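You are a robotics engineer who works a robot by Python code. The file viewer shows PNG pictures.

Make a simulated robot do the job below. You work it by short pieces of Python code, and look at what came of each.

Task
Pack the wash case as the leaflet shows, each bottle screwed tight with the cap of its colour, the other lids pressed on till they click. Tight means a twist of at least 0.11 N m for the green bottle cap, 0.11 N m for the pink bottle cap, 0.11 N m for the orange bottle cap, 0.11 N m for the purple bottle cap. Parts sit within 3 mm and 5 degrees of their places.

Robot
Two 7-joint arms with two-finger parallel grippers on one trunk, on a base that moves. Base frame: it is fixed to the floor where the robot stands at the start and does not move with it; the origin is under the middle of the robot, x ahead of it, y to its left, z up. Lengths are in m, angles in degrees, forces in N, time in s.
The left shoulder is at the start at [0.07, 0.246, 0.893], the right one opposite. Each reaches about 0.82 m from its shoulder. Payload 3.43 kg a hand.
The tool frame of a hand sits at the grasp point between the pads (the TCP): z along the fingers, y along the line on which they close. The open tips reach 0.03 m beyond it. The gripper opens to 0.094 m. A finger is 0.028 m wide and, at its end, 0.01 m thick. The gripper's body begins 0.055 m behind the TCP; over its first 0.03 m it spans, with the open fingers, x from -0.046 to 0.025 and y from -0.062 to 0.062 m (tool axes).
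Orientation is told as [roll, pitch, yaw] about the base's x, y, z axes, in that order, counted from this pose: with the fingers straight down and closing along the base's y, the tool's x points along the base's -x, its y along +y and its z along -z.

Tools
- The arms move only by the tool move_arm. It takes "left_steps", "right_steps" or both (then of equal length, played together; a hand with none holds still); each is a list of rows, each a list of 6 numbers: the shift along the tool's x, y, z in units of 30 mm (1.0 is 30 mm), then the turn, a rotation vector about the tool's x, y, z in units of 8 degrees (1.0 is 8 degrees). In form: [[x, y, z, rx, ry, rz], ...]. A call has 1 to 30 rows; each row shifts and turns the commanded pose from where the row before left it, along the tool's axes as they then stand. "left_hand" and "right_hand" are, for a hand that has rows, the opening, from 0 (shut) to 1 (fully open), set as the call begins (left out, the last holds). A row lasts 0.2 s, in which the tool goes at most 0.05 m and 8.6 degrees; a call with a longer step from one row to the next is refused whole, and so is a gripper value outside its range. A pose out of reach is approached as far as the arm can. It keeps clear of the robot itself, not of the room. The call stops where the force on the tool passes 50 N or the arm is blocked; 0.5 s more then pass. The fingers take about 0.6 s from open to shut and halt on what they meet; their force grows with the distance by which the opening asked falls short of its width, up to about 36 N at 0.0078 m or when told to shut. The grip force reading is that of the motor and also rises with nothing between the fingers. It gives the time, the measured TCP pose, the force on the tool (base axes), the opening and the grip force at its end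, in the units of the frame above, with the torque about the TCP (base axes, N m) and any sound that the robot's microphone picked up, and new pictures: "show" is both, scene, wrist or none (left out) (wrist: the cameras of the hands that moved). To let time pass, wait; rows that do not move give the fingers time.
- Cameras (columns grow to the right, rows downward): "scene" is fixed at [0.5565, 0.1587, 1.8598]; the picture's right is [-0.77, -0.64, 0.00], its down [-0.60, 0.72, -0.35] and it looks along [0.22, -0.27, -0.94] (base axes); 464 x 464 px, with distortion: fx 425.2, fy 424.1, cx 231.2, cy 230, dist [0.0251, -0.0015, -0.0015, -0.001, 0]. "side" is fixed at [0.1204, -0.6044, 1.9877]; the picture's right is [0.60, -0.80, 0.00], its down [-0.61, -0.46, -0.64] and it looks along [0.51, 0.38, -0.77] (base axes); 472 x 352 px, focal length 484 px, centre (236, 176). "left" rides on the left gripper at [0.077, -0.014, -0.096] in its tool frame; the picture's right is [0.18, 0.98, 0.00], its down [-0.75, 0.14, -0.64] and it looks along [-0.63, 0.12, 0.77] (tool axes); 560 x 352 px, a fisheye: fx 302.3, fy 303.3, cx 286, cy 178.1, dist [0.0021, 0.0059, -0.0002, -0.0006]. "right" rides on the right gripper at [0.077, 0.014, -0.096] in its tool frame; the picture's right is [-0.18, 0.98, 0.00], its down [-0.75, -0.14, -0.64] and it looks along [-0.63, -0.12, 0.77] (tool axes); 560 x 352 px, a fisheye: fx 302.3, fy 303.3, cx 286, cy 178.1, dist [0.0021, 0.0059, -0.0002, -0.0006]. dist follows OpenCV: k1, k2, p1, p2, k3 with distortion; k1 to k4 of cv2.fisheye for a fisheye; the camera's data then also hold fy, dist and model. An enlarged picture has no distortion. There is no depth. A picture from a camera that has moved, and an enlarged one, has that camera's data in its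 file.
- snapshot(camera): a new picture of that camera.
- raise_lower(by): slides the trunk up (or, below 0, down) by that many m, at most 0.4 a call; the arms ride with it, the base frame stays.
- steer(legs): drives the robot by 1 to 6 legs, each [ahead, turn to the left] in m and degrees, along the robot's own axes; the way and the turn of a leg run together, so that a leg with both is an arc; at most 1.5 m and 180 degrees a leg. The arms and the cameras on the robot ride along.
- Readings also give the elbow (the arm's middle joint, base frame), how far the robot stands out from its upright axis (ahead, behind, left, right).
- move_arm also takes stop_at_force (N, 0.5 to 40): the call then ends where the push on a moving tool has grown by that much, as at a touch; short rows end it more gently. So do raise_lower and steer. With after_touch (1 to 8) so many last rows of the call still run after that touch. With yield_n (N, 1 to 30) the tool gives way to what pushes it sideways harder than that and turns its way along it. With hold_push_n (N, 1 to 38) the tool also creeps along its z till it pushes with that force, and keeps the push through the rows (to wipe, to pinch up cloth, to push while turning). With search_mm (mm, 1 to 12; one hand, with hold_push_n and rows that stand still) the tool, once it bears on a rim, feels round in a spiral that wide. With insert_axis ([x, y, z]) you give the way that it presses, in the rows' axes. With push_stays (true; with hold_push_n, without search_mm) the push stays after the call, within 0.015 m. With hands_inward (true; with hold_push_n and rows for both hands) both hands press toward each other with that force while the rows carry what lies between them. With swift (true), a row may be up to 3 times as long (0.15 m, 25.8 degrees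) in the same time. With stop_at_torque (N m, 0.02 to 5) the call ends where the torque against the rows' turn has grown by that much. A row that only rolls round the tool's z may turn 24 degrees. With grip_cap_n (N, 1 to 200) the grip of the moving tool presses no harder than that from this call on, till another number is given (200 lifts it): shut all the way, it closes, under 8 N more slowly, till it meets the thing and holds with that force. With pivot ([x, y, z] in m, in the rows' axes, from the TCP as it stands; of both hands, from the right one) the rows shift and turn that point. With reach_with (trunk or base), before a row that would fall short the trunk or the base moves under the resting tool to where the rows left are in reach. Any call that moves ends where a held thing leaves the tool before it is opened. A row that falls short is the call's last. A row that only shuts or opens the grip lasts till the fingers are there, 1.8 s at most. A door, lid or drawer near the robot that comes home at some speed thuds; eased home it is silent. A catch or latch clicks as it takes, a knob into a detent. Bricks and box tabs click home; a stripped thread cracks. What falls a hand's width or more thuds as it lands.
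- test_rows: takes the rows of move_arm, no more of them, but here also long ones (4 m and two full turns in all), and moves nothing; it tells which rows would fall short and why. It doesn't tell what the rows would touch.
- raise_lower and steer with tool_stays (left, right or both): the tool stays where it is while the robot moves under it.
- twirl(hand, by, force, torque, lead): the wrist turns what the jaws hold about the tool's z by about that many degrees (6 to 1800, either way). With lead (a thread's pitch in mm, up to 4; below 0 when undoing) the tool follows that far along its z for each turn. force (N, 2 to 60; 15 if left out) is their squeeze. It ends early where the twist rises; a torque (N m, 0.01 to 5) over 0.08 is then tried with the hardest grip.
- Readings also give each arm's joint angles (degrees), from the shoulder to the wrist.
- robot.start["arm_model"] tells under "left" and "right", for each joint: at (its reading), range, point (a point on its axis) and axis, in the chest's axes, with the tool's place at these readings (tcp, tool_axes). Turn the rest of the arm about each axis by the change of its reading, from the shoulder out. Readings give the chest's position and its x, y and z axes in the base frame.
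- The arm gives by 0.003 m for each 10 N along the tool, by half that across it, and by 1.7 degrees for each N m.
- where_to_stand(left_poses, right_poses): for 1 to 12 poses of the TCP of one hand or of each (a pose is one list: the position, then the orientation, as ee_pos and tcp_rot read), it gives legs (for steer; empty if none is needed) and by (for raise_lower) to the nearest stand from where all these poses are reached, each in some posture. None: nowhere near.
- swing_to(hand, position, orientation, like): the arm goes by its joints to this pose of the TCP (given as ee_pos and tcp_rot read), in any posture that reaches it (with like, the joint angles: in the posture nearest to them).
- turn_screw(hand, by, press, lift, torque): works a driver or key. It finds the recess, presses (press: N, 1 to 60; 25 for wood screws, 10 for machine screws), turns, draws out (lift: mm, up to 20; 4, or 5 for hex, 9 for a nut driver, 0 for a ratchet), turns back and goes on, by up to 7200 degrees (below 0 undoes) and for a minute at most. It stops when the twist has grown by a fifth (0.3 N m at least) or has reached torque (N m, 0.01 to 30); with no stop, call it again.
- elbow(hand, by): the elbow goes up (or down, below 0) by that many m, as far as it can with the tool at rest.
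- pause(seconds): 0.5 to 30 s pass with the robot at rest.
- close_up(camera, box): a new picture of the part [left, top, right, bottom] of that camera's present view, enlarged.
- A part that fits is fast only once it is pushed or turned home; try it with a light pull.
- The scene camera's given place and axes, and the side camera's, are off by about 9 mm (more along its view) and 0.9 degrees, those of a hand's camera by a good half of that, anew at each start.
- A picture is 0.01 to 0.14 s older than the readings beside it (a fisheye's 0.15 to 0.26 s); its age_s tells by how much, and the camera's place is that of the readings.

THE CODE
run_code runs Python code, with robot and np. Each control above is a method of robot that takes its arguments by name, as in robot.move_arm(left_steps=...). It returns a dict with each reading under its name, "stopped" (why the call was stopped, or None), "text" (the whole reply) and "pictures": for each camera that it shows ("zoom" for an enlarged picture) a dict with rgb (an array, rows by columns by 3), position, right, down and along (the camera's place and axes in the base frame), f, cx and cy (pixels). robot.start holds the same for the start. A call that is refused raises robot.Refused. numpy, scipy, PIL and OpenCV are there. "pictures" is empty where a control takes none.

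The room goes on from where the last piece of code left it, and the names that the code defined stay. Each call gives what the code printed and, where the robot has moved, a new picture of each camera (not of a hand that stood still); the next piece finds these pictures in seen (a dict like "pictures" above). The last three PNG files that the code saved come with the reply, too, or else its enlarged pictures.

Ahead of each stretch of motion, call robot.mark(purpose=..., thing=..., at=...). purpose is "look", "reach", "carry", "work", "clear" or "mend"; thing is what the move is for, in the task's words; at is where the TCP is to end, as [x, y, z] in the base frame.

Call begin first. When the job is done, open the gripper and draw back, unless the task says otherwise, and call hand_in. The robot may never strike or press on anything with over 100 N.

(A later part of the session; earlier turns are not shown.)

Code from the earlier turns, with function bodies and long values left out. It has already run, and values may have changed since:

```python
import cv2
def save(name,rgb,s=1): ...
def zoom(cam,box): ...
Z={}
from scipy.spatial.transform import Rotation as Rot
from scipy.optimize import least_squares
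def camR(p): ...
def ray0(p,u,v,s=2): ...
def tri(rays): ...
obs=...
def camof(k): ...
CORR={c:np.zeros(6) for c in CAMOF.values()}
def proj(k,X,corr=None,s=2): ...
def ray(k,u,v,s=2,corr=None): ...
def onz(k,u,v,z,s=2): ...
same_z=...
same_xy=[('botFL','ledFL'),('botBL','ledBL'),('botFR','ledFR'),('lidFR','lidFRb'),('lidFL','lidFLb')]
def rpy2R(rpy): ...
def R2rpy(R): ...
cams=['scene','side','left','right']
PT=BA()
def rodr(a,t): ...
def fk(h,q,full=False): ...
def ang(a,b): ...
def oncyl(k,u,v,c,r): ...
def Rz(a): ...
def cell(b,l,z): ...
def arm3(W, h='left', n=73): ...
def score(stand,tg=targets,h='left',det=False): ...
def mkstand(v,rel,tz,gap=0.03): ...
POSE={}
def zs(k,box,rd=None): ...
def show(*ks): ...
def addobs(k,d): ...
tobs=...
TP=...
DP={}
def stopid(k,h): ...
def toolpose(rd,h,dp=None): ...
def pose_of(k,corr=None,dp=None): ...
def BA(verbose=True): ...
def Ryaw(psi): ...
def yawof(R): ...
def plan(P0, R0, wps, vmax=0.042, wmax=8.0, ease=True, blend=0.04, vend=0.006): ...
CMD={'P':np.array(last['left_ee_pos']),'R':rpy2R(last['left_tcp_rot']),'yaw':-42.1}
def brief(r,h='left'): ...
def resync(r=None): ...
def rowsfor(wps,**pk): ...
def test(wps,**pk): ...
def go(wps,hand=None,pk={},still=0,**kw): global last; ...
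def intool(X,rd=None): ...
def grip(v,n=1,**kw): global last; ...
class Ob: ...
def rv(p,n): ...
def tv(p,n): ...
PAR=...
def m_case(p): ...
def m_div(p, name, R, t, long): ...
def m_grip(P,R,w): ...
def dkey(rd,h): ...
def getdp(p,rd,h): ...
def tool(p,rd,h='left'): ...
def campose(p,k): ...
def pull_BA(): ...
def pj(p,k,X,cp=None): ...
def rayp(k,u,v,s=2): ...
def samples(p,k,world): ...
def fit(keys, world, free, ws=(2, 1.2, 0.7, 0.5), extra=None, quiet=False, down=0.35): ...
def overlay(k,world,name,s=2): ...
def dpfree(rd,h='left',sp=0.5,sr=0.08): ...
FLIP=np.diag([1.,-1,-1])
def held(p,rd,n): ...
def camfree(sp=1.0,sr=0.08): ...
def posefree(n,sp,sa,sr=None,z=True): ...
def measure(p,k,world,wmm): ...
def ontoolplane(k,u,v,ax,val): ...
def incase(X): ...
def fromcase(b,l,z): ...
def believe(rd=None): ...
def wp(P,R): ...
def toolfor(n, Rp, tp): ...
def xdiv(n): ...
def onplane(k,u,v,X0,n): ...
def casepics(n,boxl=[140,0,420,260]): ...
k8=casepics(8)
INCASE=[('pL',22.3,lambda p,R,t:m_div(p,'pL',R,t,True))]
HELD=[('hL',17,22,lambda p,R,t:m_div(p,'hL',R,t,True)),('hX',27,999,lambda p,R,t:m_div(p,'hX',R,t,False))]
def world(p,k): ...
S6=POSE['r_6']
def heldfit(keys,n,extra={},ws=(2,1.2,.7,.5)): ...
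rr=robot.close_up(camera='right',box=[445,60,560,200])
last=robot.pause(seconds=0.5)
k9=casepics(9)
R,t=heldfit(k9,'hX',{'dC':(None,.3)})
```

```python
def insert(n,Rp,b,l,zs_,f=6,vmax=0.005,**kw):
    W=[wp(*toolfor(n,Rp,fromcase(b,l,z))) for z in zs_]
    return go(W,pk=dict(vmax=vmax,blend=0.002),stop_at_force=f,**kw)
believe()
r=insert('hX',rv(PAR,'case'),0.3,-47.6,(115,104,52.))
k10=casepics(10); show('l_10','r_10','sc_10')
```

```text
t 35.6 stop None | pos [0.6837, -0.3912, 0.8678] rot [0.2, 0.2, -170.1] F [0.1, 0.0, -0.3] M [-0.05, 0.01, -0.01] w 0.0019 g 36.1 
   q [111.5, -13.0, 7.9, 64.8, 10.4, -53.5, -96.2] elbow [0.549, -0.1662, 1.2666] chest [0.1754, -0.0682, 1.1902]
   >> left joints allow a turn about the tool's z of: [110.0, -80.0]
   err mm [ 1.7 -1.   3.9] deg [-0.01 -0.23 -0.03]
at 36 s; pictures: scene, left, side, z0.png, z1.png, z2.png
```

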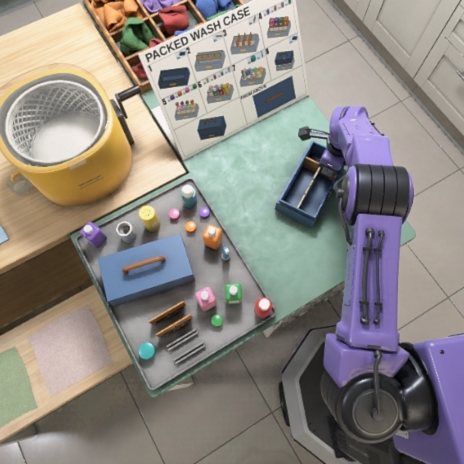

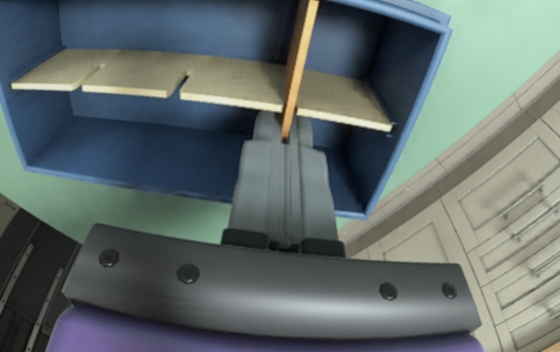

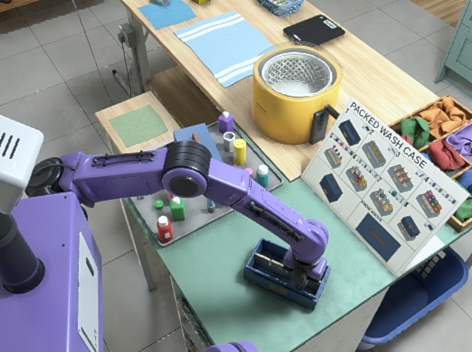

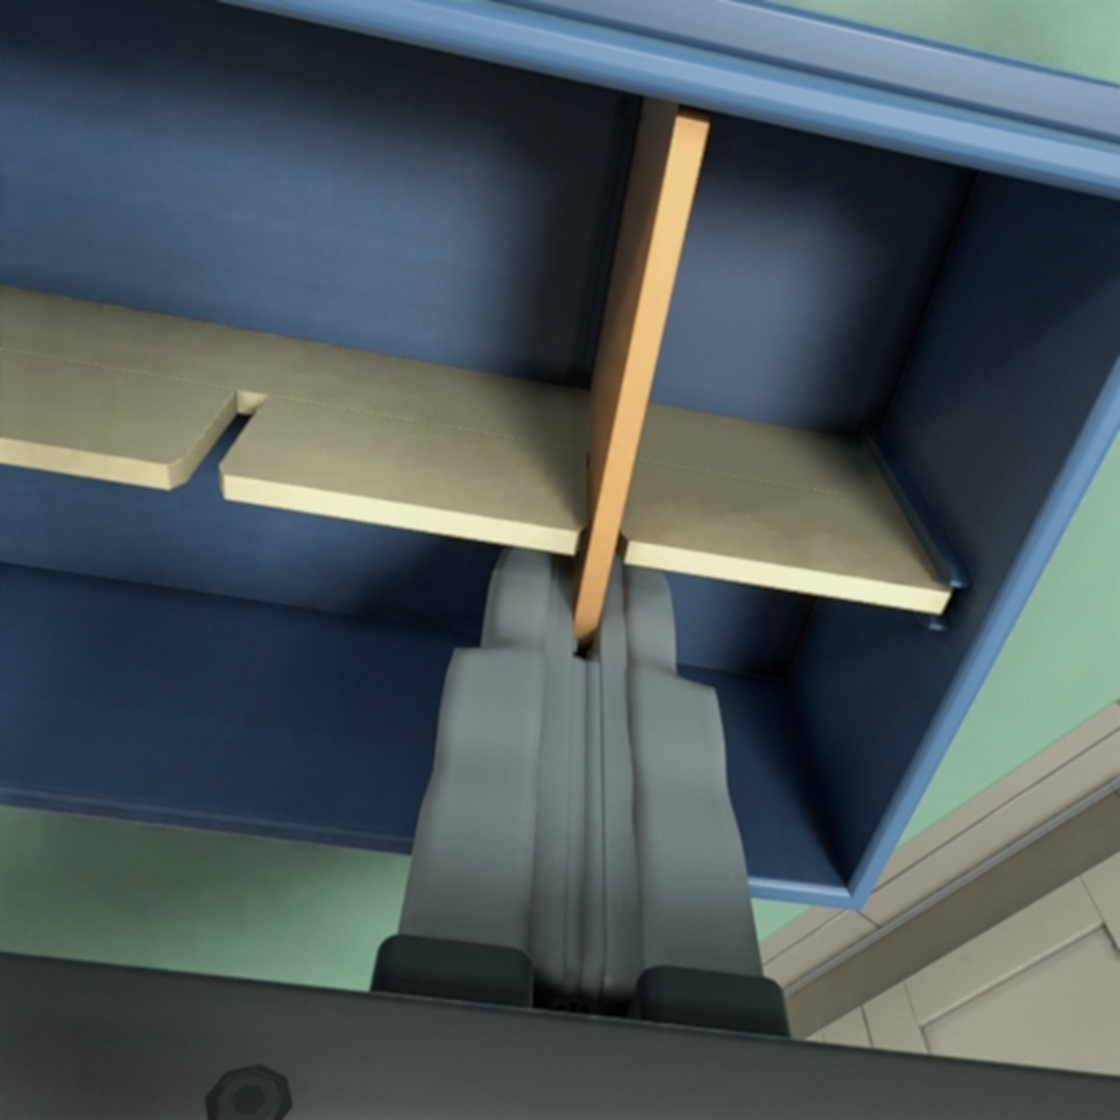

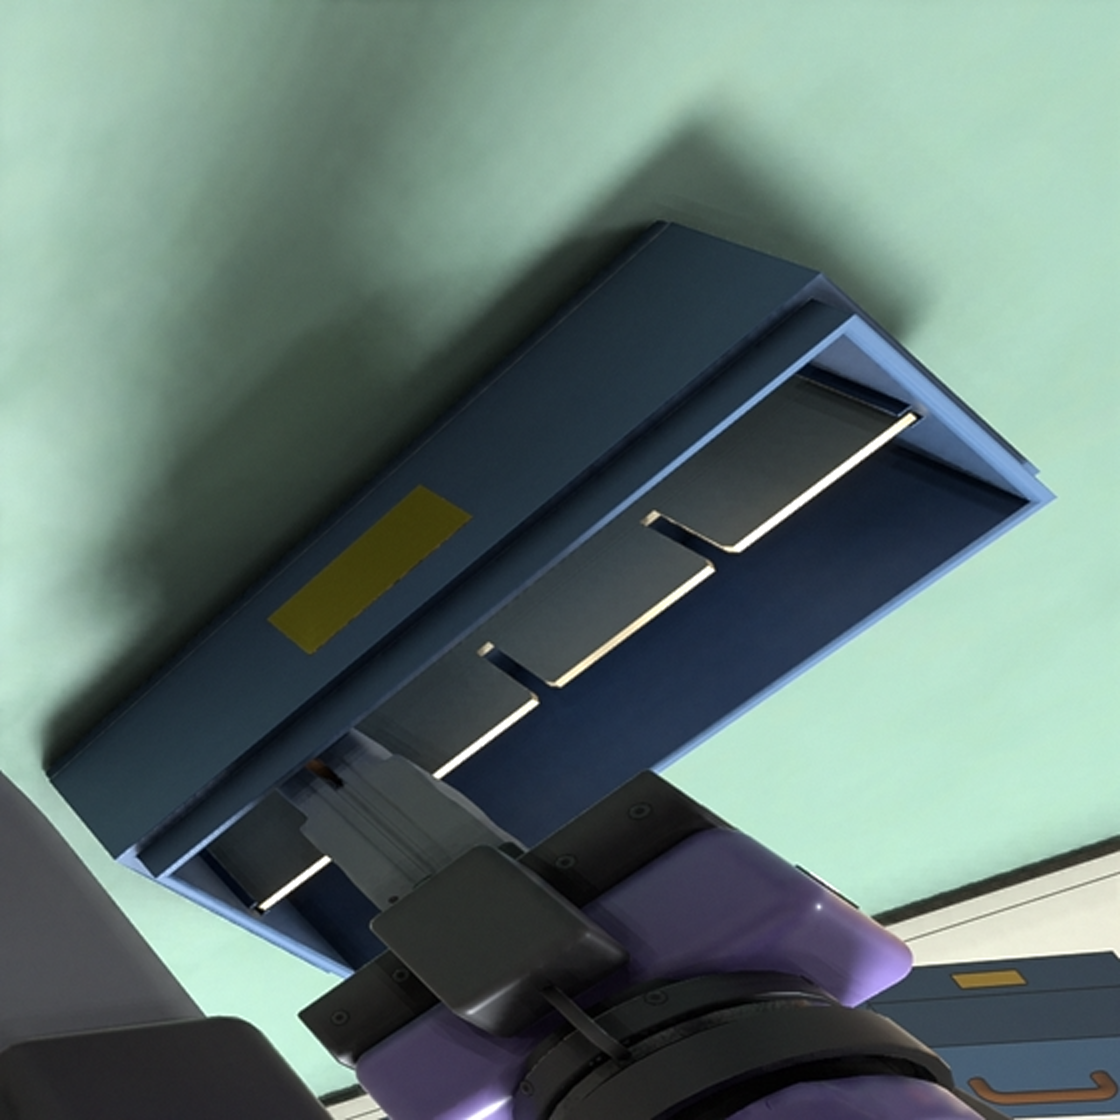

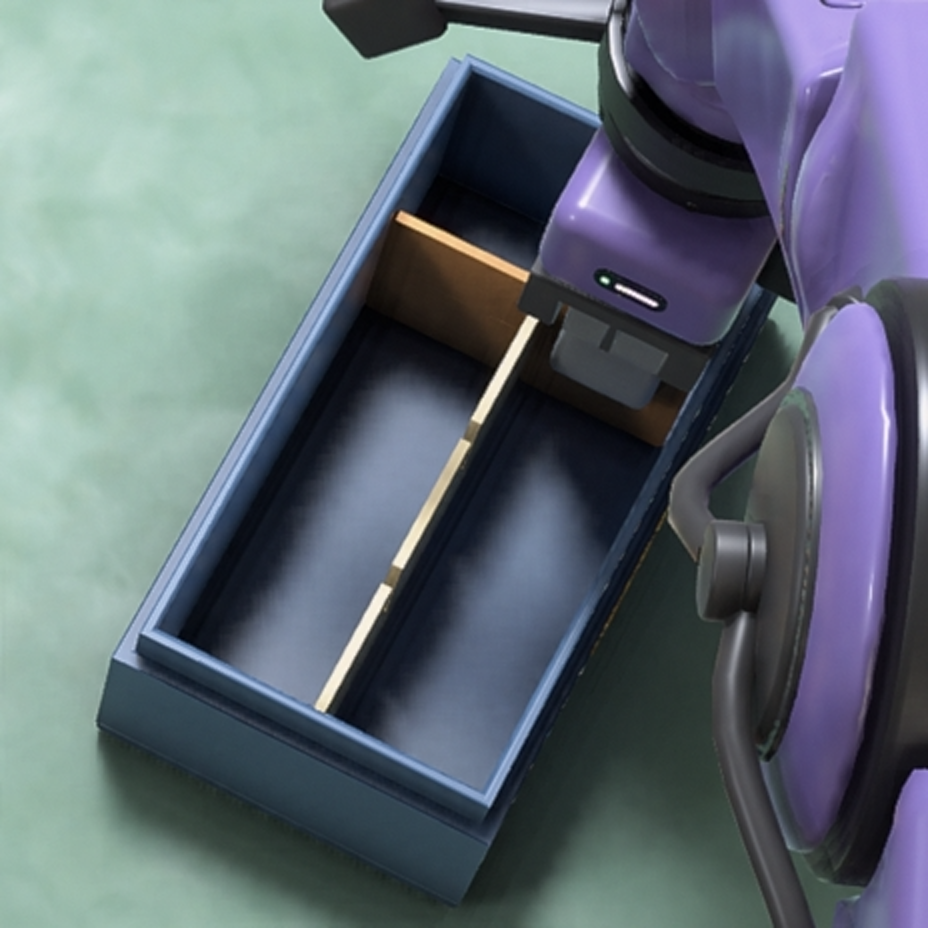

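```python
def down(d,f=4,step=0.002,**kw):
    global last
    n=int(np.ceil(d/step)); r=robot.move_arm(left_steps=[[0,0,d/n/0.03,0,0,0]]*n,stop_at_force=f,**kw); last=r; brief(r)
    if r['stopped']: resync(r)
    else: CMD['P']=CMD['P']+CMD['R'][:,2]*d
    return r
r=down(0.006,4)
zs('l_11',[200,40,380,200]); show('l_11')
```

```text
t 36.7 stop stopped in row 3 (left hand): the force on the tool changed by as much as was asked; the commanded pose now lies on the row's line, as far along as the tool got | pos [0.6839, -0.392, 0.8662] rot [0.2, 0.2, -170.1] F [0.3, 1.0, 1.2] M [0.02, -0.01, -0.01] w 0.0019 g 35.5 
   q [111.3, -13.0, 7.9, 64.5, 10.3, -53.6, -96.1] elbow [0.548, -0.167, 1.266] chest [0.1754, -0.0683, 1.1901]
   >> left joints allow a turn about the tool's z of: [110.0, -80.0]
   >> stopped in row 3 (left hand): the force on the tool changed by as much as was asked; the commanded pose now lies on the row's line, as far along as the tool got
at 37 s; pictures: scene, side, z0.png
```

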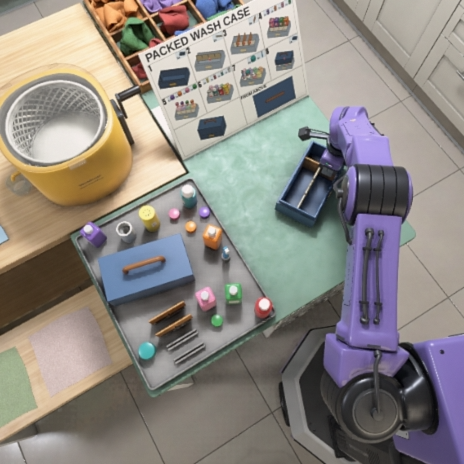

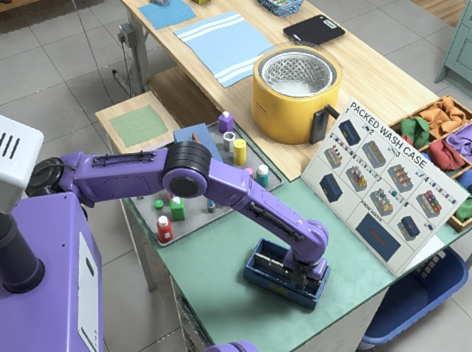

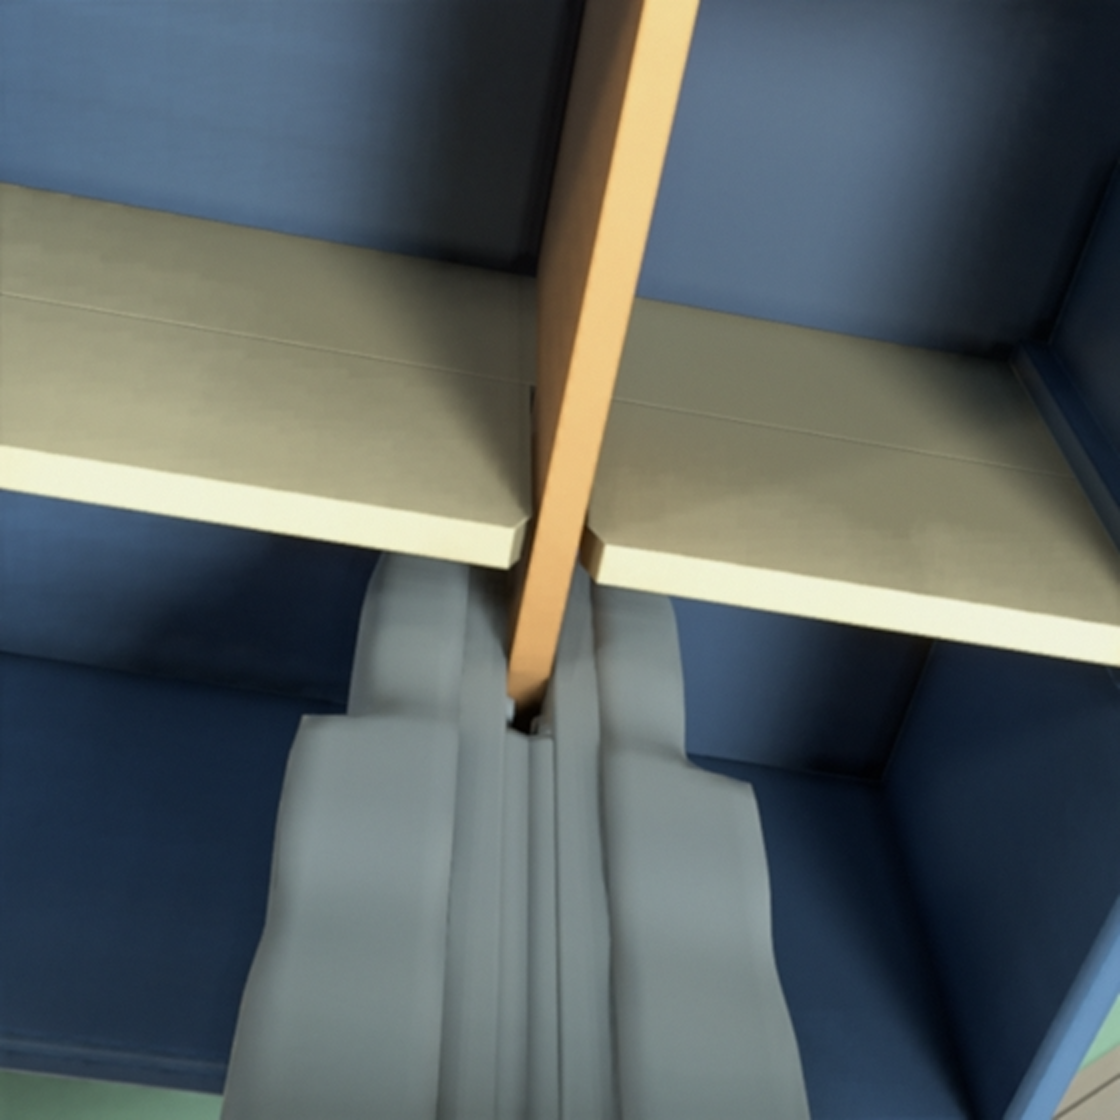

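```python
import inspect
def plan(P0,R0,wps,vmax=0.044,wmax=8.2,ease=True,blend=0.04,v0=0.3,v1=0.08,dv1=0.24):
    y0=yawof(R0); tilt0=Rot.from_matrix(Ryaw(y0).T@R0).as_rotvec()
    K=[np.r_[P0,y0,np.degrees(tilt0)]]
    for w in wps: K.append(np.r_[w[0],w[1],w[2] if len(w)>2 else [0,0,0]])
    K=np.array(K,float); K[0,3]+=360*round((plan.yaw-K[0,3])/360)
    pts=[K[0]]
    for i in range(1,len(K)-1):
        a,b=np.linalg.norm(K[i,:3]-K[i-1,:3]),np.linalg.norm(K[i+1,:3]-K[i,:3])
        if min(a,b)<1e-5: pts.append(K[i]); continue
        rr=min(blend,a/2,b/2); A=K[i]+(K[i-1]-K[i])*rr/a; B=K[i]+(K[i+1]-K[i])*rr/b
        for t in np.linspace(0,1,15): pts.append((1-t)**2*A+2*t*(1-t)*K[i]+t*t*B)
    pts.append(K[-1]); pts=np.array(pts); d=np.diff(pts,axis=0)
    c=np.maximum(np.linalg.norm(d[:,:3],axis=1)/vmax,np.linalg.norm(d[:,3:],axis=1)/wmax)+1e-9; s=np.r_[0,np.cumsum(c)]; T=s[-1]
    n=max(1,int(np.ceil(T)))
    while True:
        k=np.arange(n); v=np.minimum(1,np.minimum(v0+0.35*k,v1+dv1*k[::-1])) if ease else np.ones(n)
        if v.sum()>=T: break
        n+=1
    ss=np.cumsum(v)/v.sum()*T; Q=np.stack([np.interp(ss,s,pts[:,j]) for j in range(7)],1)
    rows=[];P,R=np.array(P0,float),R0.copy()
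    for qq in Q:
        Rn=Ryaw(qq[3])@Rot.from_rotvec(np.radians(qq[4:])).as_matrix()
        rows.append(list(np.r_[R.T@(qq[:3]-P)/0.03,np.degrees(Rot.from_matrix(R.T@Rn).as_rotvec())/8])); P,R=qq[:3],Rn
    return [[float(x) for x in r] for r in rows],P,R,Q
def mark(p,t,at): robot.mark(purpose=p,thing=t,at=[float(x) for x in at])
def fetch_x(n,name,prev,l,tag):
    global HELD
    believe(); P0=CMD['P'].copy()
    mark('clear',prev,P0+[0,0,0.06]); r=grip(0.235); t_rel=r['time']; HELD=[(a,b,min(c,t_rel-0.05),f) for a,b,c,f in HELD]
    G,a=xdiv(n); G=G+[0,0,0.001]
    w=[(P0+[0,0,0.035],CMD['yaw']),(P0+[0,0.01,0.10],CMD['yaw']),(np.r_[G[:2],0.975]+[0,-0.005,0],a),(G+[0,0,0.05],a),(G,a)]
    mark('reach',name,G); r=go(w)
    zs('sc_%sa'%tag,[265,135,360,230]); zs('si_%sa'%tag,[232,232,342,314]); zs('r_%sa'%tag,[445,60,560,200])
    assert r['stopped'] is None
    r=grip(0); zs('l_%sa'%tag,[140,0,420,260]); assert 0.001<r['left_width']<0.004
    believe(); P0=CMD['P'].copy(); h='h'+n
    c=(PT[n+'L']+PT[n+'R'])/2; loc=FLIP@((c-P0)@CMD['R'])*1000
    PAR.update({h+'.x':loc[0]-1.2,h+'.y':-0.8,h+'.z':loc[2]+1,h+'.a':0.1,h+'.rx':0,h+'.ry':0}); print('in hand',loc)
    HELD.append((h,r['time']-0.1,9999,lambda p,R,t:m_div(p,h,R,t,False)))
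    y=CMD['yaw']; CMD['yaw']=-170; Hh=wp(*toolfor(h,rv(PAR,'case'),fromcase(0.5,l-1,118))); CMD['yaw']=y
    w=[(P0+[0,0,0.03],y),(P0+[0.0,0,0.12],y),(Hh[0]+[0,0.01,0.055],Hh[1]),(Hh[0],Hh[1])]
    mark('carry',name,Hh[0]-[0,0,0.065]); r=go(w,still=1)
    ks=casepics(tag); return h,ks,t_rel
h,ks,t_rel=fetch_x('c2','second cross divider','first cross divider',0,'12')
PAR.update({'p1.x':0.3,'p1.y':-47.3,'p1.z':53.,'p1.a':0.}); INCASE.append(('p1',t_rel-0.05,lambda p,R,t:m_div(p,'p1',R,t,False)))
def caserefit(tag,extra={}):
    kk=['sc_%s'%tag,'si_%s'%tag,'r_%s'%tag]
    fit(kk,world,{**posefree('case',1.5,.6,z=False),**dpfree(POSE[kk[2]],'right'),**extra},ws=(1.5,1,.7,.5))
caserefit('12a',{**posefree('p1',1,1),'pL.x':(None,.3),'pL.y':(None,.3)})
R,t=heldfit(ks,h); print(incase(t+R@[.046,0,-.05]),incase(t+R@[0,0,-.05]),incase(t+R@[-.046,0,-.05]))
overlay(ks[0],world,'z0.png'); overlay(ks[2],world,'z1.png'); overlay(ks[3],world,'z2.png')
```

```text
t 37.3 stop None | pos [0.6821, -0.3921, 0.8667] rot [0.2, 0.2, -170.1] F [1.3, 0.5, -0.7] M [0.0, -0.01, -0.02] w 0.0218 g 0.0 
   q [111.4, -13.0, 7.9, 64.9, 10.2, -53.3, -96.2] elbow [0.5484, -0.1664, 1.2691] chest [0.1754, -0.0682, 1.1901]
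   >> left joints allow a turn about the tool's z of: [110.0, -80.0]
t 41.9 stop None | pos [0.7189, 0.1444, 0.8604] rot [-0.2, 0.0, -109.8] F [-0.6, 0.2, -0.6] M [0.01, 0.02, 0.01] w 0.0218 g 0.1 
   q [149.2, 36.7, -44.7, 120.3, 3.0, -15.5, -118.1] elbow [0.6167, 0.1227, 1.3718] chest [0.1753, -0.068, 1.1906]
   >> left joints allow a turn about the tool's z of: [100.0, -340.0]
   err mm [-1.9  1.4 -4. ] deg [ 0.07  0.19 -0.07]
t 42.5 stop None | pos [0.7198, 0.1423, 0.8598] rot [-0.1, 0.0, -109.8] F [1.7, -1.7, -0.4] M [0.03, -0.11, -0.06] w 0.0019 g 36.1 
   q [149.1, 36.7, -44.6, 120.3, 3.0, -15.4, -118.2] elbow [0.6169, 0.123, 1.3701] chest [0.176, -0.0683, 1.1906]
   >> left joints allow a turn about the tool's z of: [100.0, -340.0]
in hand [23.9646 -1.6572 -4.3933]
t 46.9 stop None | pos [0.6752, -0.343, 0.9277] rot [0.3, -0.4, -169.9] F [0.0, 0.0, -1.4] M [-0.04, -0.01, -0.02] w 0.0019 g 36.5 
   q [127.8, -10.7, 7.8, 84.1, 14.1, -50.1, -102.1] elbow [0.536, -0.1381, 1.3428] chest [0.1753, -0.0682, 1.1903]
   >> left joints allow a turn about the tool's z of: [120.0, -50.0]
   err mm [0.9 1.  3.5] deg [-0.36  0.34  0.18]
n {'sc_12a': 430, 'si_12a': 315, 'r_12a': 200} med|r| 0.4
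case.x=696.68(0.05)  case.y=-339.87(0.07)  case.a=10.22(0.03)  p1.x=0.17(0.82)  p1.y=-47.29(0.15)  p1.a=-0.33(0.20)  p1.z=53.48(0.31)  pL.x=0.38(0.08)  pL.y=0.36(0.13)
   dp_right_41.90 [ 0.13 -0.05 -0.04  0.01  0.   -0.04] [0.38 0.4  0.41 0.06 0.05 0.05]
n {'l_12': 244, 'si_12': 264, 'r_12': 249, 'sc_12': 297} med|r| 0.58
hc2.x=22.13(0.21)  hc2.y=0.38(0.12)  hc2.a=-0.08(0.17)  hc2.z=-3.97(0.50)  hc2.rx=0.33(0.17)  hc2.ry=0.19(0.37)
   dp_left_46.90 [0.64 2.13 0.2  0.01 0.05 0.04] [0.14 0.16 0.17 0.08 0.1  0.06]
   dp_right_46.90 [-0.39 -0.09 -0.3  -0.02  0.08  0.02] [0.38 0.39 0.41 0.06 0.05 0.05]
held in case [  1.42   3.04 120.98] rot [-0.17  0.63  0.05]
[46.8668  2.9507 70.4753] [ 0.8698  3.0869 70.983 ] [-45.1272   3.2232  71.4907]
at 47 s; pictures: scene, left, side, z0.png, z1.png, z2.png
```

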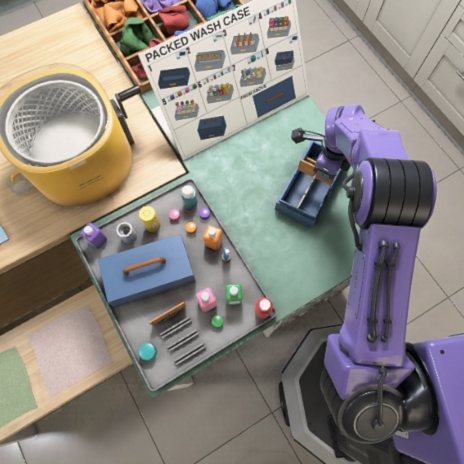

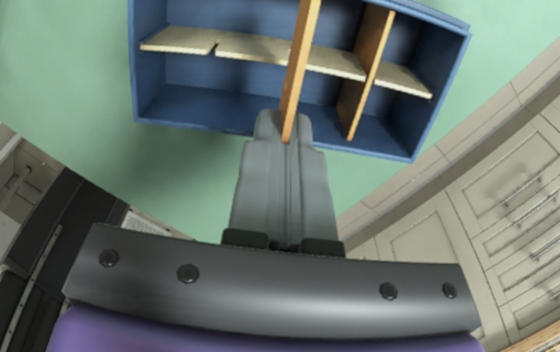

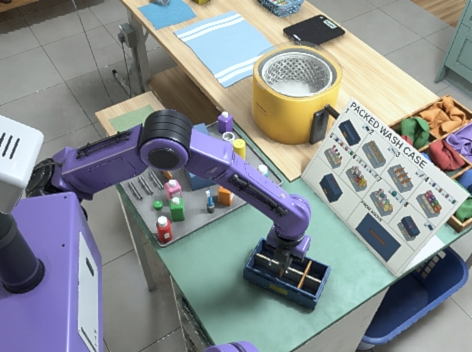

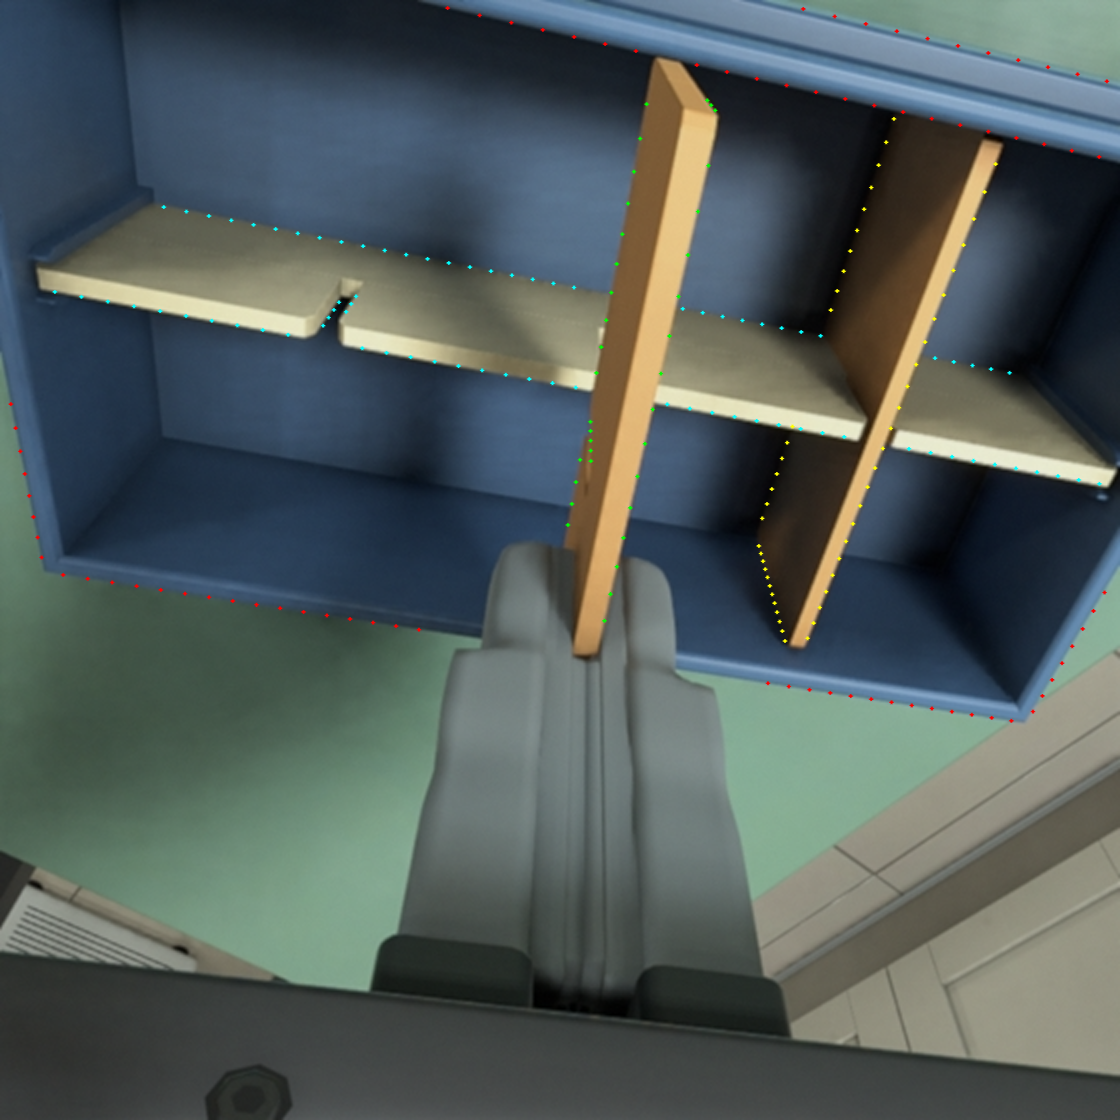

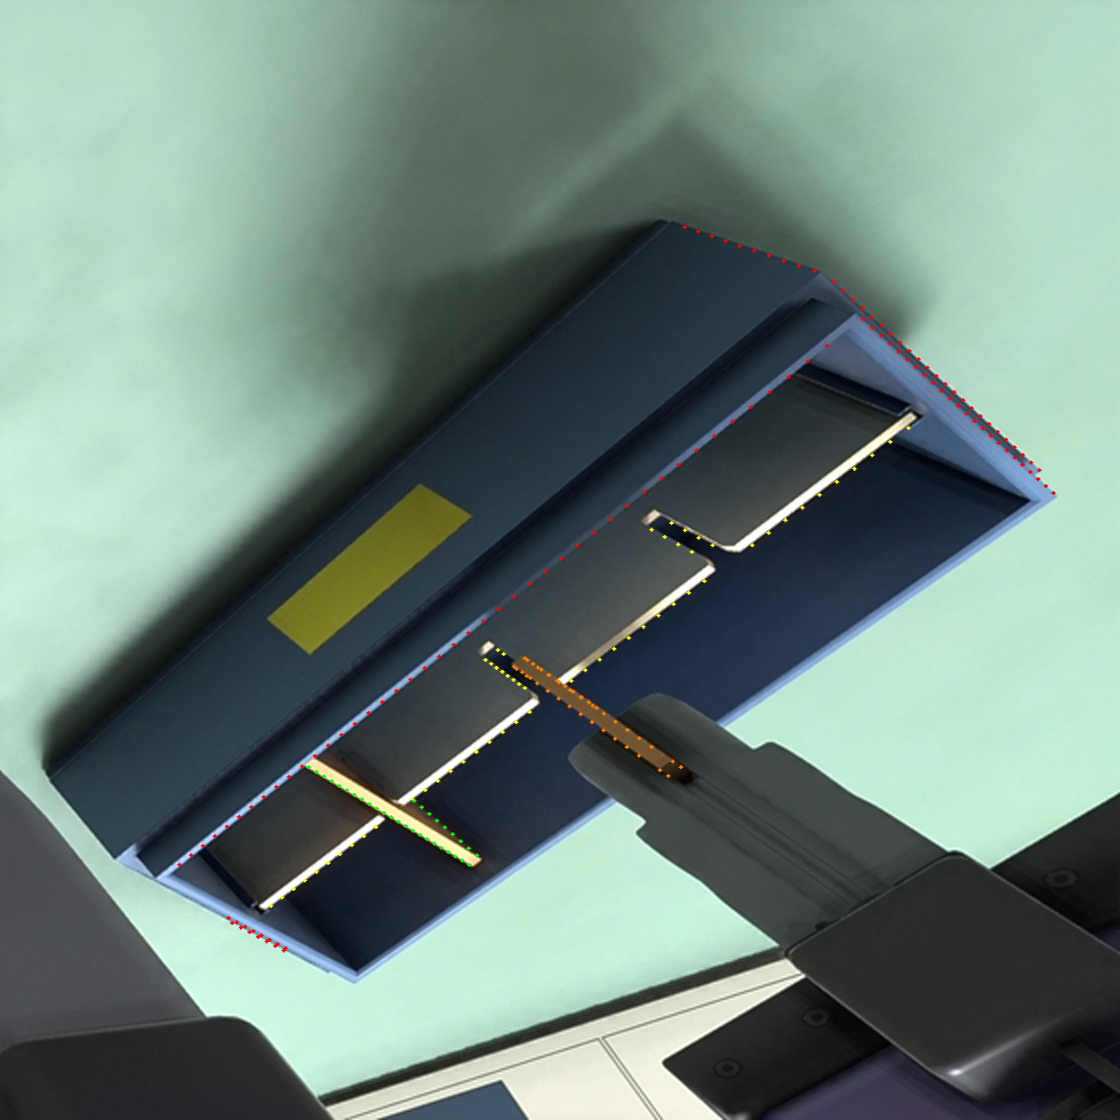

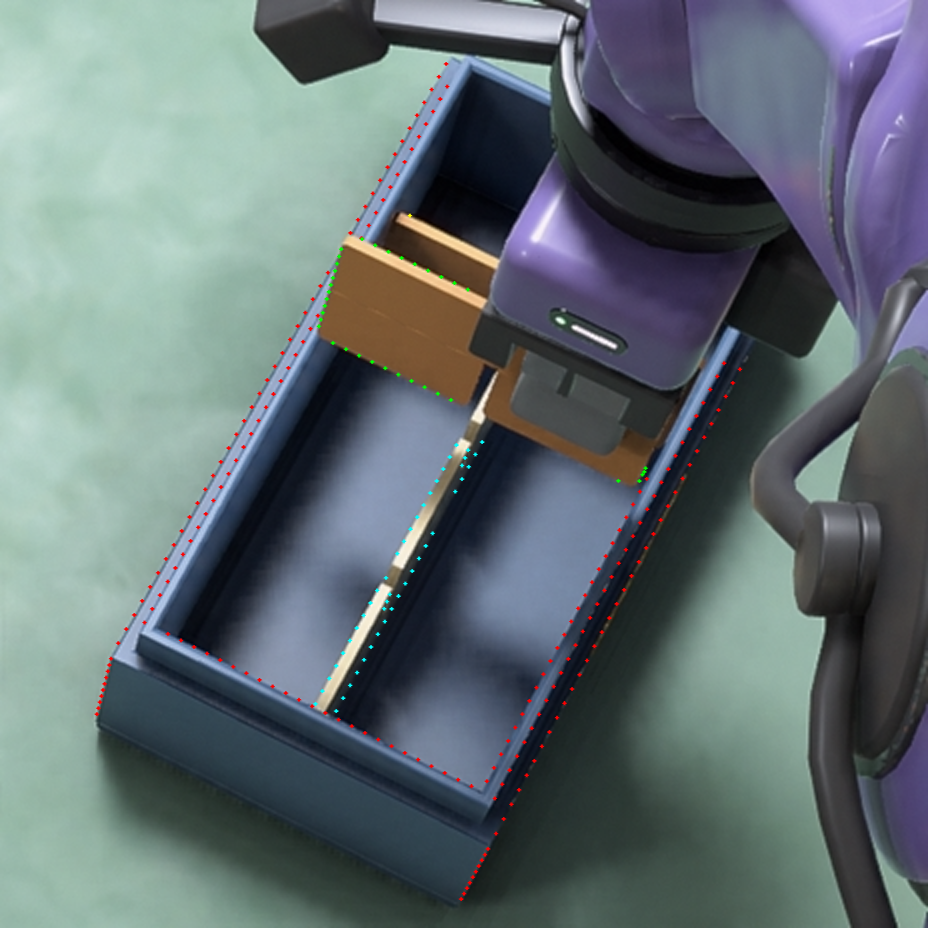

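```python
for h_,pre in(('left','l_'),('right','r_')):
  seen_t=set()
  for k in Z:
    if k.startswith(pre) and POSE[k]['time'] not in seen_t:
        rd=POSE[k]; seen_t.add(rd['time']); P=np.array(rd[h_+'_ee_pos']);R=rpy2R(rd[h_+'_tcp_rot']); print(k,rd['time'],((Z[k]['position']-P)@R*1000).round(2),Rot.from_matrix(R.T@camR(Z[k])).as_euler('zyx',degrees=True).round(2))
zs('sc_tray2',[60,170,290,400]); zs('si_tray2',[105,100,295,250])
a=Z['sc_tray']['rgb'];b=Z['sc_tray2']['rgb']; m=a.copy(); m[...,0]=cv2.cvtColor(a,cv2.COLOR_RGB2GRAY); m[...,1]=m[...,2]=cv2.cvtColor(b,cv2.COLOR_RGB2GRAY); save('z0.png',m,2)
```

```text
l_div 0.0 [ 76.29 -13.67 -96.07] [ 76.37 -39.22  -8.68]
l_1case 8.2 [ 77.71 -15.16 -96.05] [ 76.31 -39.12  -8.99]
l_2a 11.7 [ 77.4  -15.55 -97.18] [ 76.12 -39.22  -8.78]
l_3a 13.7 [ 75.37 -16.48 -96.64] [ 76.24 -39.17  -8.81]
l_4a 18.0 [ 75.93 -13.6  -96.55] [ 76.06 -39.29  -8.85]
l_5 21.6 [ 77.27 -14.03 -97.5 ] [ 76.12 -39.04  -8.82]
l_6 26.5 [ 78.55 -15.62 -96.19] [ 76.4  -39.06  -8.72]
l_7 27.1 [ 78.72 -15.62 -96.05] [ 76.45 -39.14  -8.74]
l_8 31.4 [ 77.09 -14.66 -97.47] [ 76.21 -39.04  -8.82]
l_9 31.9 [ 77.17 -14.54 -97.37] [ 76.23 -39.06  -8.79]
l_10 35.6 [ 75.63 -14.65 -95.09] [ 76.28 -39.07  -8.95]
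l_11 36.7 [ 76.48 -15.41 -96.59] [ 76.32 -39.14  -8.89]
l_12a 42.5 [ 78.19 -15.03 -96.87] [ 76.19 -39.3   -8.86]
l_12 46.9 [ 76.34 -15.03 -97.12] [ 76.38 -39.07  -8.53]
r_case 0.0 [ 76.68  13.6  -96.28] [103.76 -39.32   8.79]
r_1case 8.2 [ 75.43  15.1  -96.01] [103.99 -39.1    8.87]
r_4 18.0 [ 75.89  14.56 -96.41] [103.86 -39.13   8.8 ]
r_5 21.6 [ 76.57  12.47 -95.21] [103.89 -39.16   8.86]
r_6 26.5 [ 74.14  15.45 -96.6 ] [103.77 -39.17   8.79]
r_8 31.4 [ 74.07  15.38 -96.6 ] [103.78 -39.17   8.77]
r_9 31.9 [ 74.    15.44 -96.6 ] [103.77 -39.15   8.78]
r_10 35.6 [ 74.06  15.52 -96.6 ] [103.77 -39.16   8.79]
r_12a 41.9 [ 74.07  15.38 -96.5 ] [103.77 -39.16   8.78]
r_12 46.9 [ 73.9   15.38 -96.73] [103.76 -39.06   8.77]
at 47 s; pictures: z0.png
```

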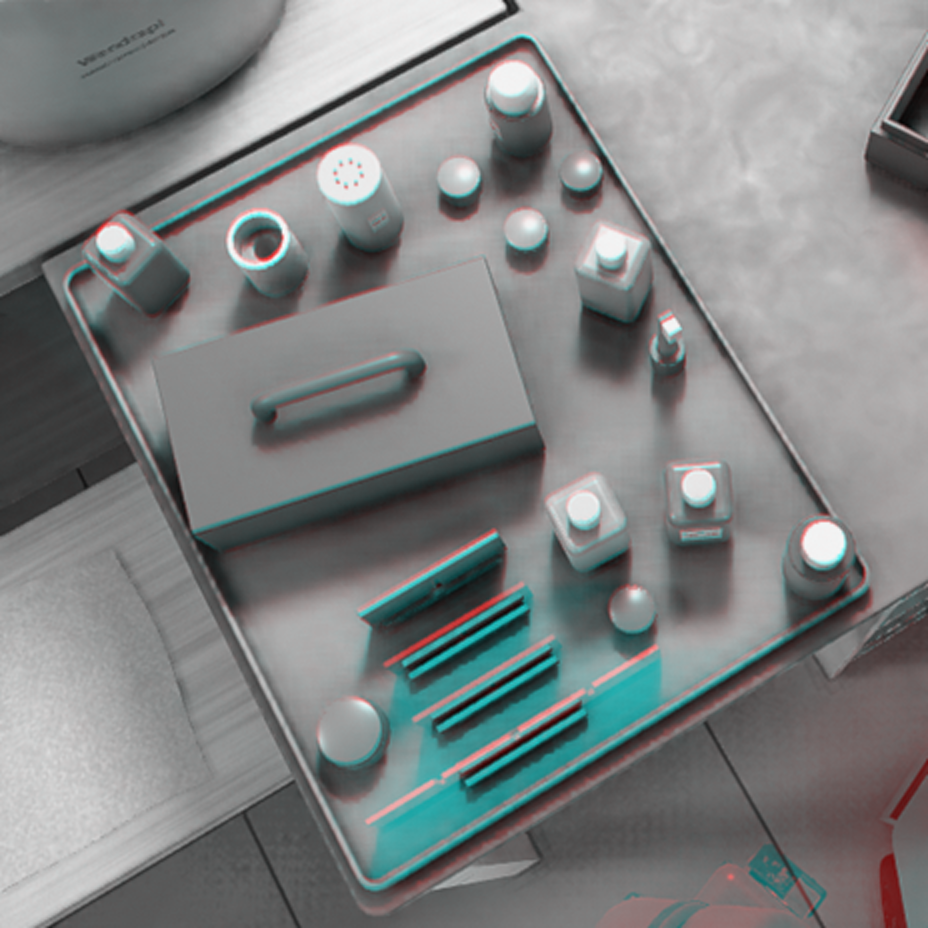

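```python
seen_t=set()
for k in Z:
    if k.startswith('r_') and POSE[k]['time'] not in seen_t:
        rd=POSE[k]; seen_t.add(rd['time']); print(k,rd['right_ee_pos'],rd['right_tcp_rot'],'cam',Z[k]['position'],Rot.from_matrix(camR(Z[k])).as_euler('zyx',degrees=True).round(3),'chest',rd['chest position'],rd['right_joint angles'])
seen_t=set()
for k in Z:
    if k.startswith('l_') and POSE[k]['time'] not in seen_t:
        rd=POSE[k]; seen_t.add(rd['time']); P,R=fk('left',rd['left_joint angles']); A=np.array(rd['chest axes']).T; Pw=np.array(rd['chest position'])+A@P
        print(k,'fk-read',((Pw-rd['left_ee_pos'])*1000).round(1),'cam-read',((Z[k]['position']-rpy2R(rd['left_tcp_rot'])@[0.077,-0.0145,-0.0965]-rd['left_ee_pos'])*1000).round(1))
```

```text
r_case [0.3566, -0.231, 1.1184] [0.1, 0.0, 0.1] cam [ 0.2799 -0.2177  1.2147] [-76.367  39.333 171.393] chest [-0.0001, 0.0004, 0.8928] [169.6, 37.9, 55.1, 83.9, 40.1, -163.9, 115.1]
r_1case [0.2833, -0.4773, 1.1193] [0.1, -0.1, -41.9] cam [ 0.237  -0.4157  1.2152] [-30.171  23.04  146.329] chest [0.1759, -0.0663, 1.191] [127.8, 70.4, 74.0, 132.3, -27.4, -118.7, 101.5]
r_4 [0.2841, -0.478, 1.1187] [0.1, -0.1, -41.9] cam [ 0.2371 -0.4165  1.215 ] [-30.252  23.101 146.356] chest [0.1753, -0.0681, 1.1905] [127.9, 70.4, 74.1, 132.3, -27.3, -118.7, 101.5]
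r_5 [0.2841, -0.477, 1.1193] [0.1, -0.1, -41.9] cam [ 0.2352 -0.4166  1.2144] [-30.24   23.091 146.294] chest [0.1744, -0.067, 1.1903] [127.9, 70.4, 74.0, 132.3, -27.3, -118.7, 101.5]
r_6 [0.2833, -0.477, 1.1196] [0.1, -0.1, -41.9] cam [ 0.2382 -0.416   1.2161] [-30.333  23.132 146.33 ] chest [0.1755, -0.068, 1.1901] [127.8, 70.4, 74.0, 132.3, -27.5, -118.6, 101.5]
r_8 [0.283, -0.4773, 1.1195] [0.1, -0.1, -41.9] cam [ 0.2379 -0.4164  1.216 ] [-30.316  23.145 146.338] chest [0.1752, -0.0684, 1.1902] [127.8, 70.4, 74.0, 132.4, -27.5, -118.6, 101.5]
r_9 [0.2831, -0.4772, 1.1195] [0.1, -0.1, -41.9] cam [ 0.2381 -0.4163  1.216 ] [-30.329  23.127 146.341] chest [0.1753, -0.0682, 1.1902] [127.8, 70.4, 74.0, 132.3, -27.5, -118.6, 101.5]
r_10 [0.2832, -0.4772, 1.1195] [0.1, -0.1, -41.9] cam [ 0.2382 -0.4162  1.216 ] [-30.337  23.127 146.339] chest [0.1754, -0.0682, 1.1902] [127.8, 70.4, 74.0, 132.4, -27.5, -118.6, 101.5]
r_12a [0.2832, -0.4769, 1.1198] [0.1, -0.1, -41.9] cam [ 0.2381 -0.416   1.2162] [-30.331  23.134 146.333] chest [0.1753, -0.068, 1.1906] [127.8, 70.4, 74.0, 132.4, -27.6, -118.6, 101.4]
r_12 [0.2831, -0.4772, 1.1195] [0.1, -0.2, -41.9] cam [ 0.238  -0.4163  1.216 ] [-30.323  23.134 146.335] chest [0.1753, -0.0682, 1.1903] [127.8, 70.4, 74.0, 132.4, -27.5, -118.6, 101.5]
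l_div fk-read [-0.2  0.1 -0.2] cam-read [ 0.7  0.8 -0.4]
l_1case fk-read [ 0.5 -0.  -0.2] cam-read [-1.  -0.  -0.5]
l_2a fk-read [0.5 1.  0.9] cam-read [-0.9  0.7  0.7]
l_3a fk-read [-0.2 -0.4  0.1] cam-read [-2.4 -0.9  0.1]
l_4a fk-read [ 1.6 -1.3  0.8] cam-read [ 1.1 -0.9  0. ]
l_5 fk-read [0.5 0.6 0.7] cam-read [0.4 0.4 1. ]
l_6 fk-read [-0.4  1.2 -1.7] cam-read [-0.5  1.8 -0.3]
l_7 fk-read [-0.6  0.5 -1.7] cam-read [-0.5  2.  -0.4]
l_8 fk-read [ 0.2 -1.5 -0.1] cam-read [0.1 0.2 1. ]
l_9 fk-read [ 0.3 -1.7  0.1] cam-read [0.2 0.1 0.9]
l_10 fk-read [-0.8 -1.  -2. ] cam-read [-1.4 -0.1 -1.4]
l_11 fk-read [-0.5 -0.8 -0.9] cam-read [-0.7  0.8  0.1]
l_12a fk-read [-0.2 -0.1 -0.6] cam-read [-0.1  1.3  0.4]
l_12 fk-read [-0.   0.4 -1.3] cam-read [-0.7  0.4  0.6]
at 47 s; pictures: none, as the robot has not moved
```

```python
MOUNT={'left':(np.array([77.0,-14.7,-96.4])/1000,Rot.from_euler('zyx',[76.27,-39.14,-8.8],degrees=True).as_matrix()),'right':(np.array([76.5,14.3,-96.2])/1000,Rot.from_euler('zyx',[103.8,-39.16,8.8],degrees=True).as_matrix())}
def remount(k):
    h=camof(k)
    if h in MOUNT:
        z=Z[k]; rd=POSE[k]; P=np.array(rd[h+'_ee_pos']);R=rpy2R(rd[h+'_tcp_rot']); z.setdefault('pos0',z['position']); z['position']=P+R@MOUNT[h][0]; z['_R']=R@MOUNT[h][1]
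for k in Z: remount(k)
def zs(k,box,rd=None):
    Z[k]=zoom(camof(k),box); POSE[k]=rd or last; remount(k); return Z[k]
STALE={(11.7,'left'):np.array([.0007,.0007,.002]),(18.0,'left'):np.array([.0007,.001,.002]),(8.2,'left'):np.array([.0008,.0008,.0005]),(8.2,'right'):np.array([.0008,.0008,.0005]),(26.5,'left'):np.array([.0007,.001,.002])}
addobs('l_3a',dict(c1L=(962,433),c2R=(934,983)))
addobs('l_7',{}) 
def BA(verbose=True):
    global BACOV
    names=list(obs); idx={n:i for i,n in enumerate(names)}; tn=list(TP)
    X0=np.array([PT[n] if n in PT else tri([ray(*o) for o in obs[n]])[0] for n in names])
    used=sorted({o[0] for n in names for o in obs[n]}|{t[3] for t in tobs})
    stops=sorted({stopid(k,camof(k)) for k in used if camof(k) in('left','right')}|{stopid(t[3],t[2]) for t in tobs})
    byk={k:([idx[n] for n in names for o in obs[n] if o[0]==k],np.array([o[1:] for n in names for o in obs[n] if o[0]==k],float)) for k in used}
    n1=24+6*len(stops); n2=n1+3*len(tn)
    def res(x,det=False):
        corr={c:x[6*i:6*i+6] for i,c in enumerate(cams)}; dp={s:x[24+6*i:30+6*i] for i,s in enumerate(stops)}
        T={n:x[n1+3*i:n1+3*i+3] for i,n in enumerate(tn)}; X=x[n2:].reshape(-1,3); r=[]; D={}
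        P={k:pose_of(k,corr,dp) for k in used}; TPs={}
        for k in used:
            ii,uv=byk[k]
            if not ii: continue
            o,R=P[k];p=Z[k];Y=(X[ii]-o)@R
            e=(np.array([p['cx'],p['cy']])+p['f']*Y[:,:2]/Y[:,2:])*2-uv
            sg=np.sqrt(1.5**2+(0.0003*2*p['f']/Y[:,2:])**2); r.append((e/sg).ravel())
            if det:
                for i,ee,y in zip(ii,e,Y): D[(names[i],k)]=ee/2/p['f']*y[2]*1000
        for n,sg,h,k,u,v in tobs:
            if (k,h) not in TPs: TPs[k,h]=toolpose(POSE[k],h,dp)
            Pt,Rt=TPs[k,h]; o,R=P[k];p=Z[k];Y=(Pt+Rt@(T[n]*[1,sg,1])-o)@R
            e=(np.array([p['cx'],p['cy']])+p['f']*Y[:2]/Y[2])*2-[u,v]
            s=np.sqrt(1.5**2+((0.0006 if n[0] in 'tof' else 0.0001)*2*p['f']/Y[2])**2); r.append(e/s); D[(n,sg,k)]=e/2/p['f']*Y[2]*1000
        r.append([(T['ta'][0]+T['tb'][0])/.0005,(T['ta'][1]-.047)/.001,(T['tb'][1]-.047)/.001,(T['ta'][2]-.0295)/.001,(T['tb'][2]-.0295)/.001,(T['oa'][0]+T['ob'][0])/.001,(T['oa'][2]-.028)/.001,(T['ob'][2]-.028)/.001,(T['oa'][1]-.056)/.001,(T['ob'][1]-.056)/.001,
                  (T['f1'][0]+T['f2'][0])/.0003,(T['f1'][1]-T['f2'][1])/.0002,(T['f1'][2]-T['f2'][2])/.0002,(T['s1'][0]-T['s2'][0])/.0001,(T['s1'][2]-T['s2'][2])/.0001,(T['led'][1]-.05)/.005,(T['f1'][1]-.062)/.002])
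        for g in same_z:
            z=np.array([X[idx[n],2] for n in g if n in idx]); r.append((z-z.mean())/0.0002)
        for a,b in same_xy: r.append((X[idx[a],:2]-X[idx[b],:2])/0.0004)
        for c in cams:
            sp,sr=(np.array([.005,.005,.009]),np.radians(0.7)) if c in('scene','side') else (np.array([.003,.003,.005]),np.radians(0.4))
            r+=[corr[c][:3]/sp,corr[c][3:]/sr]
        for s in stops: r+=[dp[s][:3]/STALE.get(s,0.0005),dp[s][3:]/np.radians(0.08)]
        return D if det else np.concatenate(r)
    x0=np.r_[np.concatenate([CORR[c] for c in cams]),np.concatenate([DP.get(s,np.zeros(6)) for s in stops]),np.concatenate([TP[n] for n in tn]),X0.ravel()]
    s=least_squares(res,x0,loss='soft_l1',f_scale=2,x_scale=0.001,max_nfev=25)
    for i,c in enumerate(cams): CORR[c]=s.x[6*i:6*i+6].copy()
    for i,t in enumerate(stops): DP[t]=s.x[24+6*i:30+6*i].copy()
    for i,n in enumerate(tn): TP[n]=s.x[n1+3*i:n1+3*i+3].copy()
    for n in names: PT[n]=s.x[n2:].reshape(-1,3)[idx[n]]
    C=np.linalg.pinv(s.jac.T@s.jac); sd=np.sqrt(np.diag(C)); BACOV=C[:24,:24]
    for i,c in enumerate(cams): print(c,(CORR[c][:3]*1000).round(1),np.degrees(CORR[c][3:]).round(2),'sd',(sd[6*i:6*i+3]*1000).round(1),np.degrees(sd[6*i+3:6*i+6]).round(2))
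    for t in stops: print(t,(DP[t][:3]*1000).round(1),np.degrees(DP[t][3:]).round(2))
    D=res(s.x,True); print('rms mm',np.sqrt(np.mean([e@e for e in D.values()])),[(k,e.round(1)) for k,e in D.items() if np.linalg.norm(e)>1.1])
    for n in tn: print(n,TP[n]*1000,end='; ')
BA()
old=dict(PAR); pull_BA()
print(); print(np.mean([PT[n] for n in ['rimFL','rimFR','rimBL','rimBR']],0))
```

```text
scene [-2.3 10.6  4.9] [-1.55 -0.07  0.24] sd [2.  1.9 1.4] [0.11 0.12 0.08]
side [4.3 3.2 1.3] [-0.21 -0.12  0.03] sd [2.2 2.1 1.7] [0.09 0.09 0.08]
left [ 3.  -1.1  0.8] [-0.37 -0.07  0.11] sd [0.2 0.6 0.8] [0.1  0.09 0.08]
right [6.6 0.4 4.9] [-0.03  0.4  -0.26] sd [0.2 0.6 0.8] [0.1  0.08 0.08]
(0.0, 'left') [ 0.4 -0.2  0.1] [-0.02 -0.01  0.03]
(0.0, 'right') [-0.3  0.1  0.4] [-0.01 -0.05  0.05]
(8.2, 'left') [ 0.3 -0.1 -0.4] [ 0.08 -0.05 -0.  ]
(8.2, 'right') [ 0.3  0.  -0.1] [ 0.04  0.01 -0.05]
(11.7, 'left') [0.7 1.2 1.8] [-0.    0.01 -0.  ]
(13.7, 'left') [-0.7 -0.4 -0.1] [ 0.01  0.   -0.03]
rms mm 0.48010180437197786 [(('teal', 'l_1tray'), array([-0.1,  1.6])), (('botBL', 'r_case'), array([-0.2,  1.3])), (('lidFLb', 'sc_tray'), array([2.2, 0.2])), (('lidFR', 'si_C'), array([0.7, 1.1])), (('teal_lid', 'si_div'), array([-0.1,  1.2])), (('tb', 1, 'r_mid'), array([-0.5, -1.4]))]
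s1 [ 23.6239  39.7776 -64.0881]; s2 [ 23.6061  21.8582 -64.087 ]; ta [13.3902 47.9889 29.0555]; tb [-13.5405  47.5209  28.8111]; led [  7.062   49.6978 -91.1245]; f1 [  7.3854  63.2365 -49.2282]; f2 [ -7.3999  63.2602 -49.2154]; oa [13.2562 56.2115 27.9971]; ob [-12.9793  56.7835  28.6918]; 
[ 0.6966 -0.3406  0.8622]
at 47 s; pictures: none, as the robot has not moved
```

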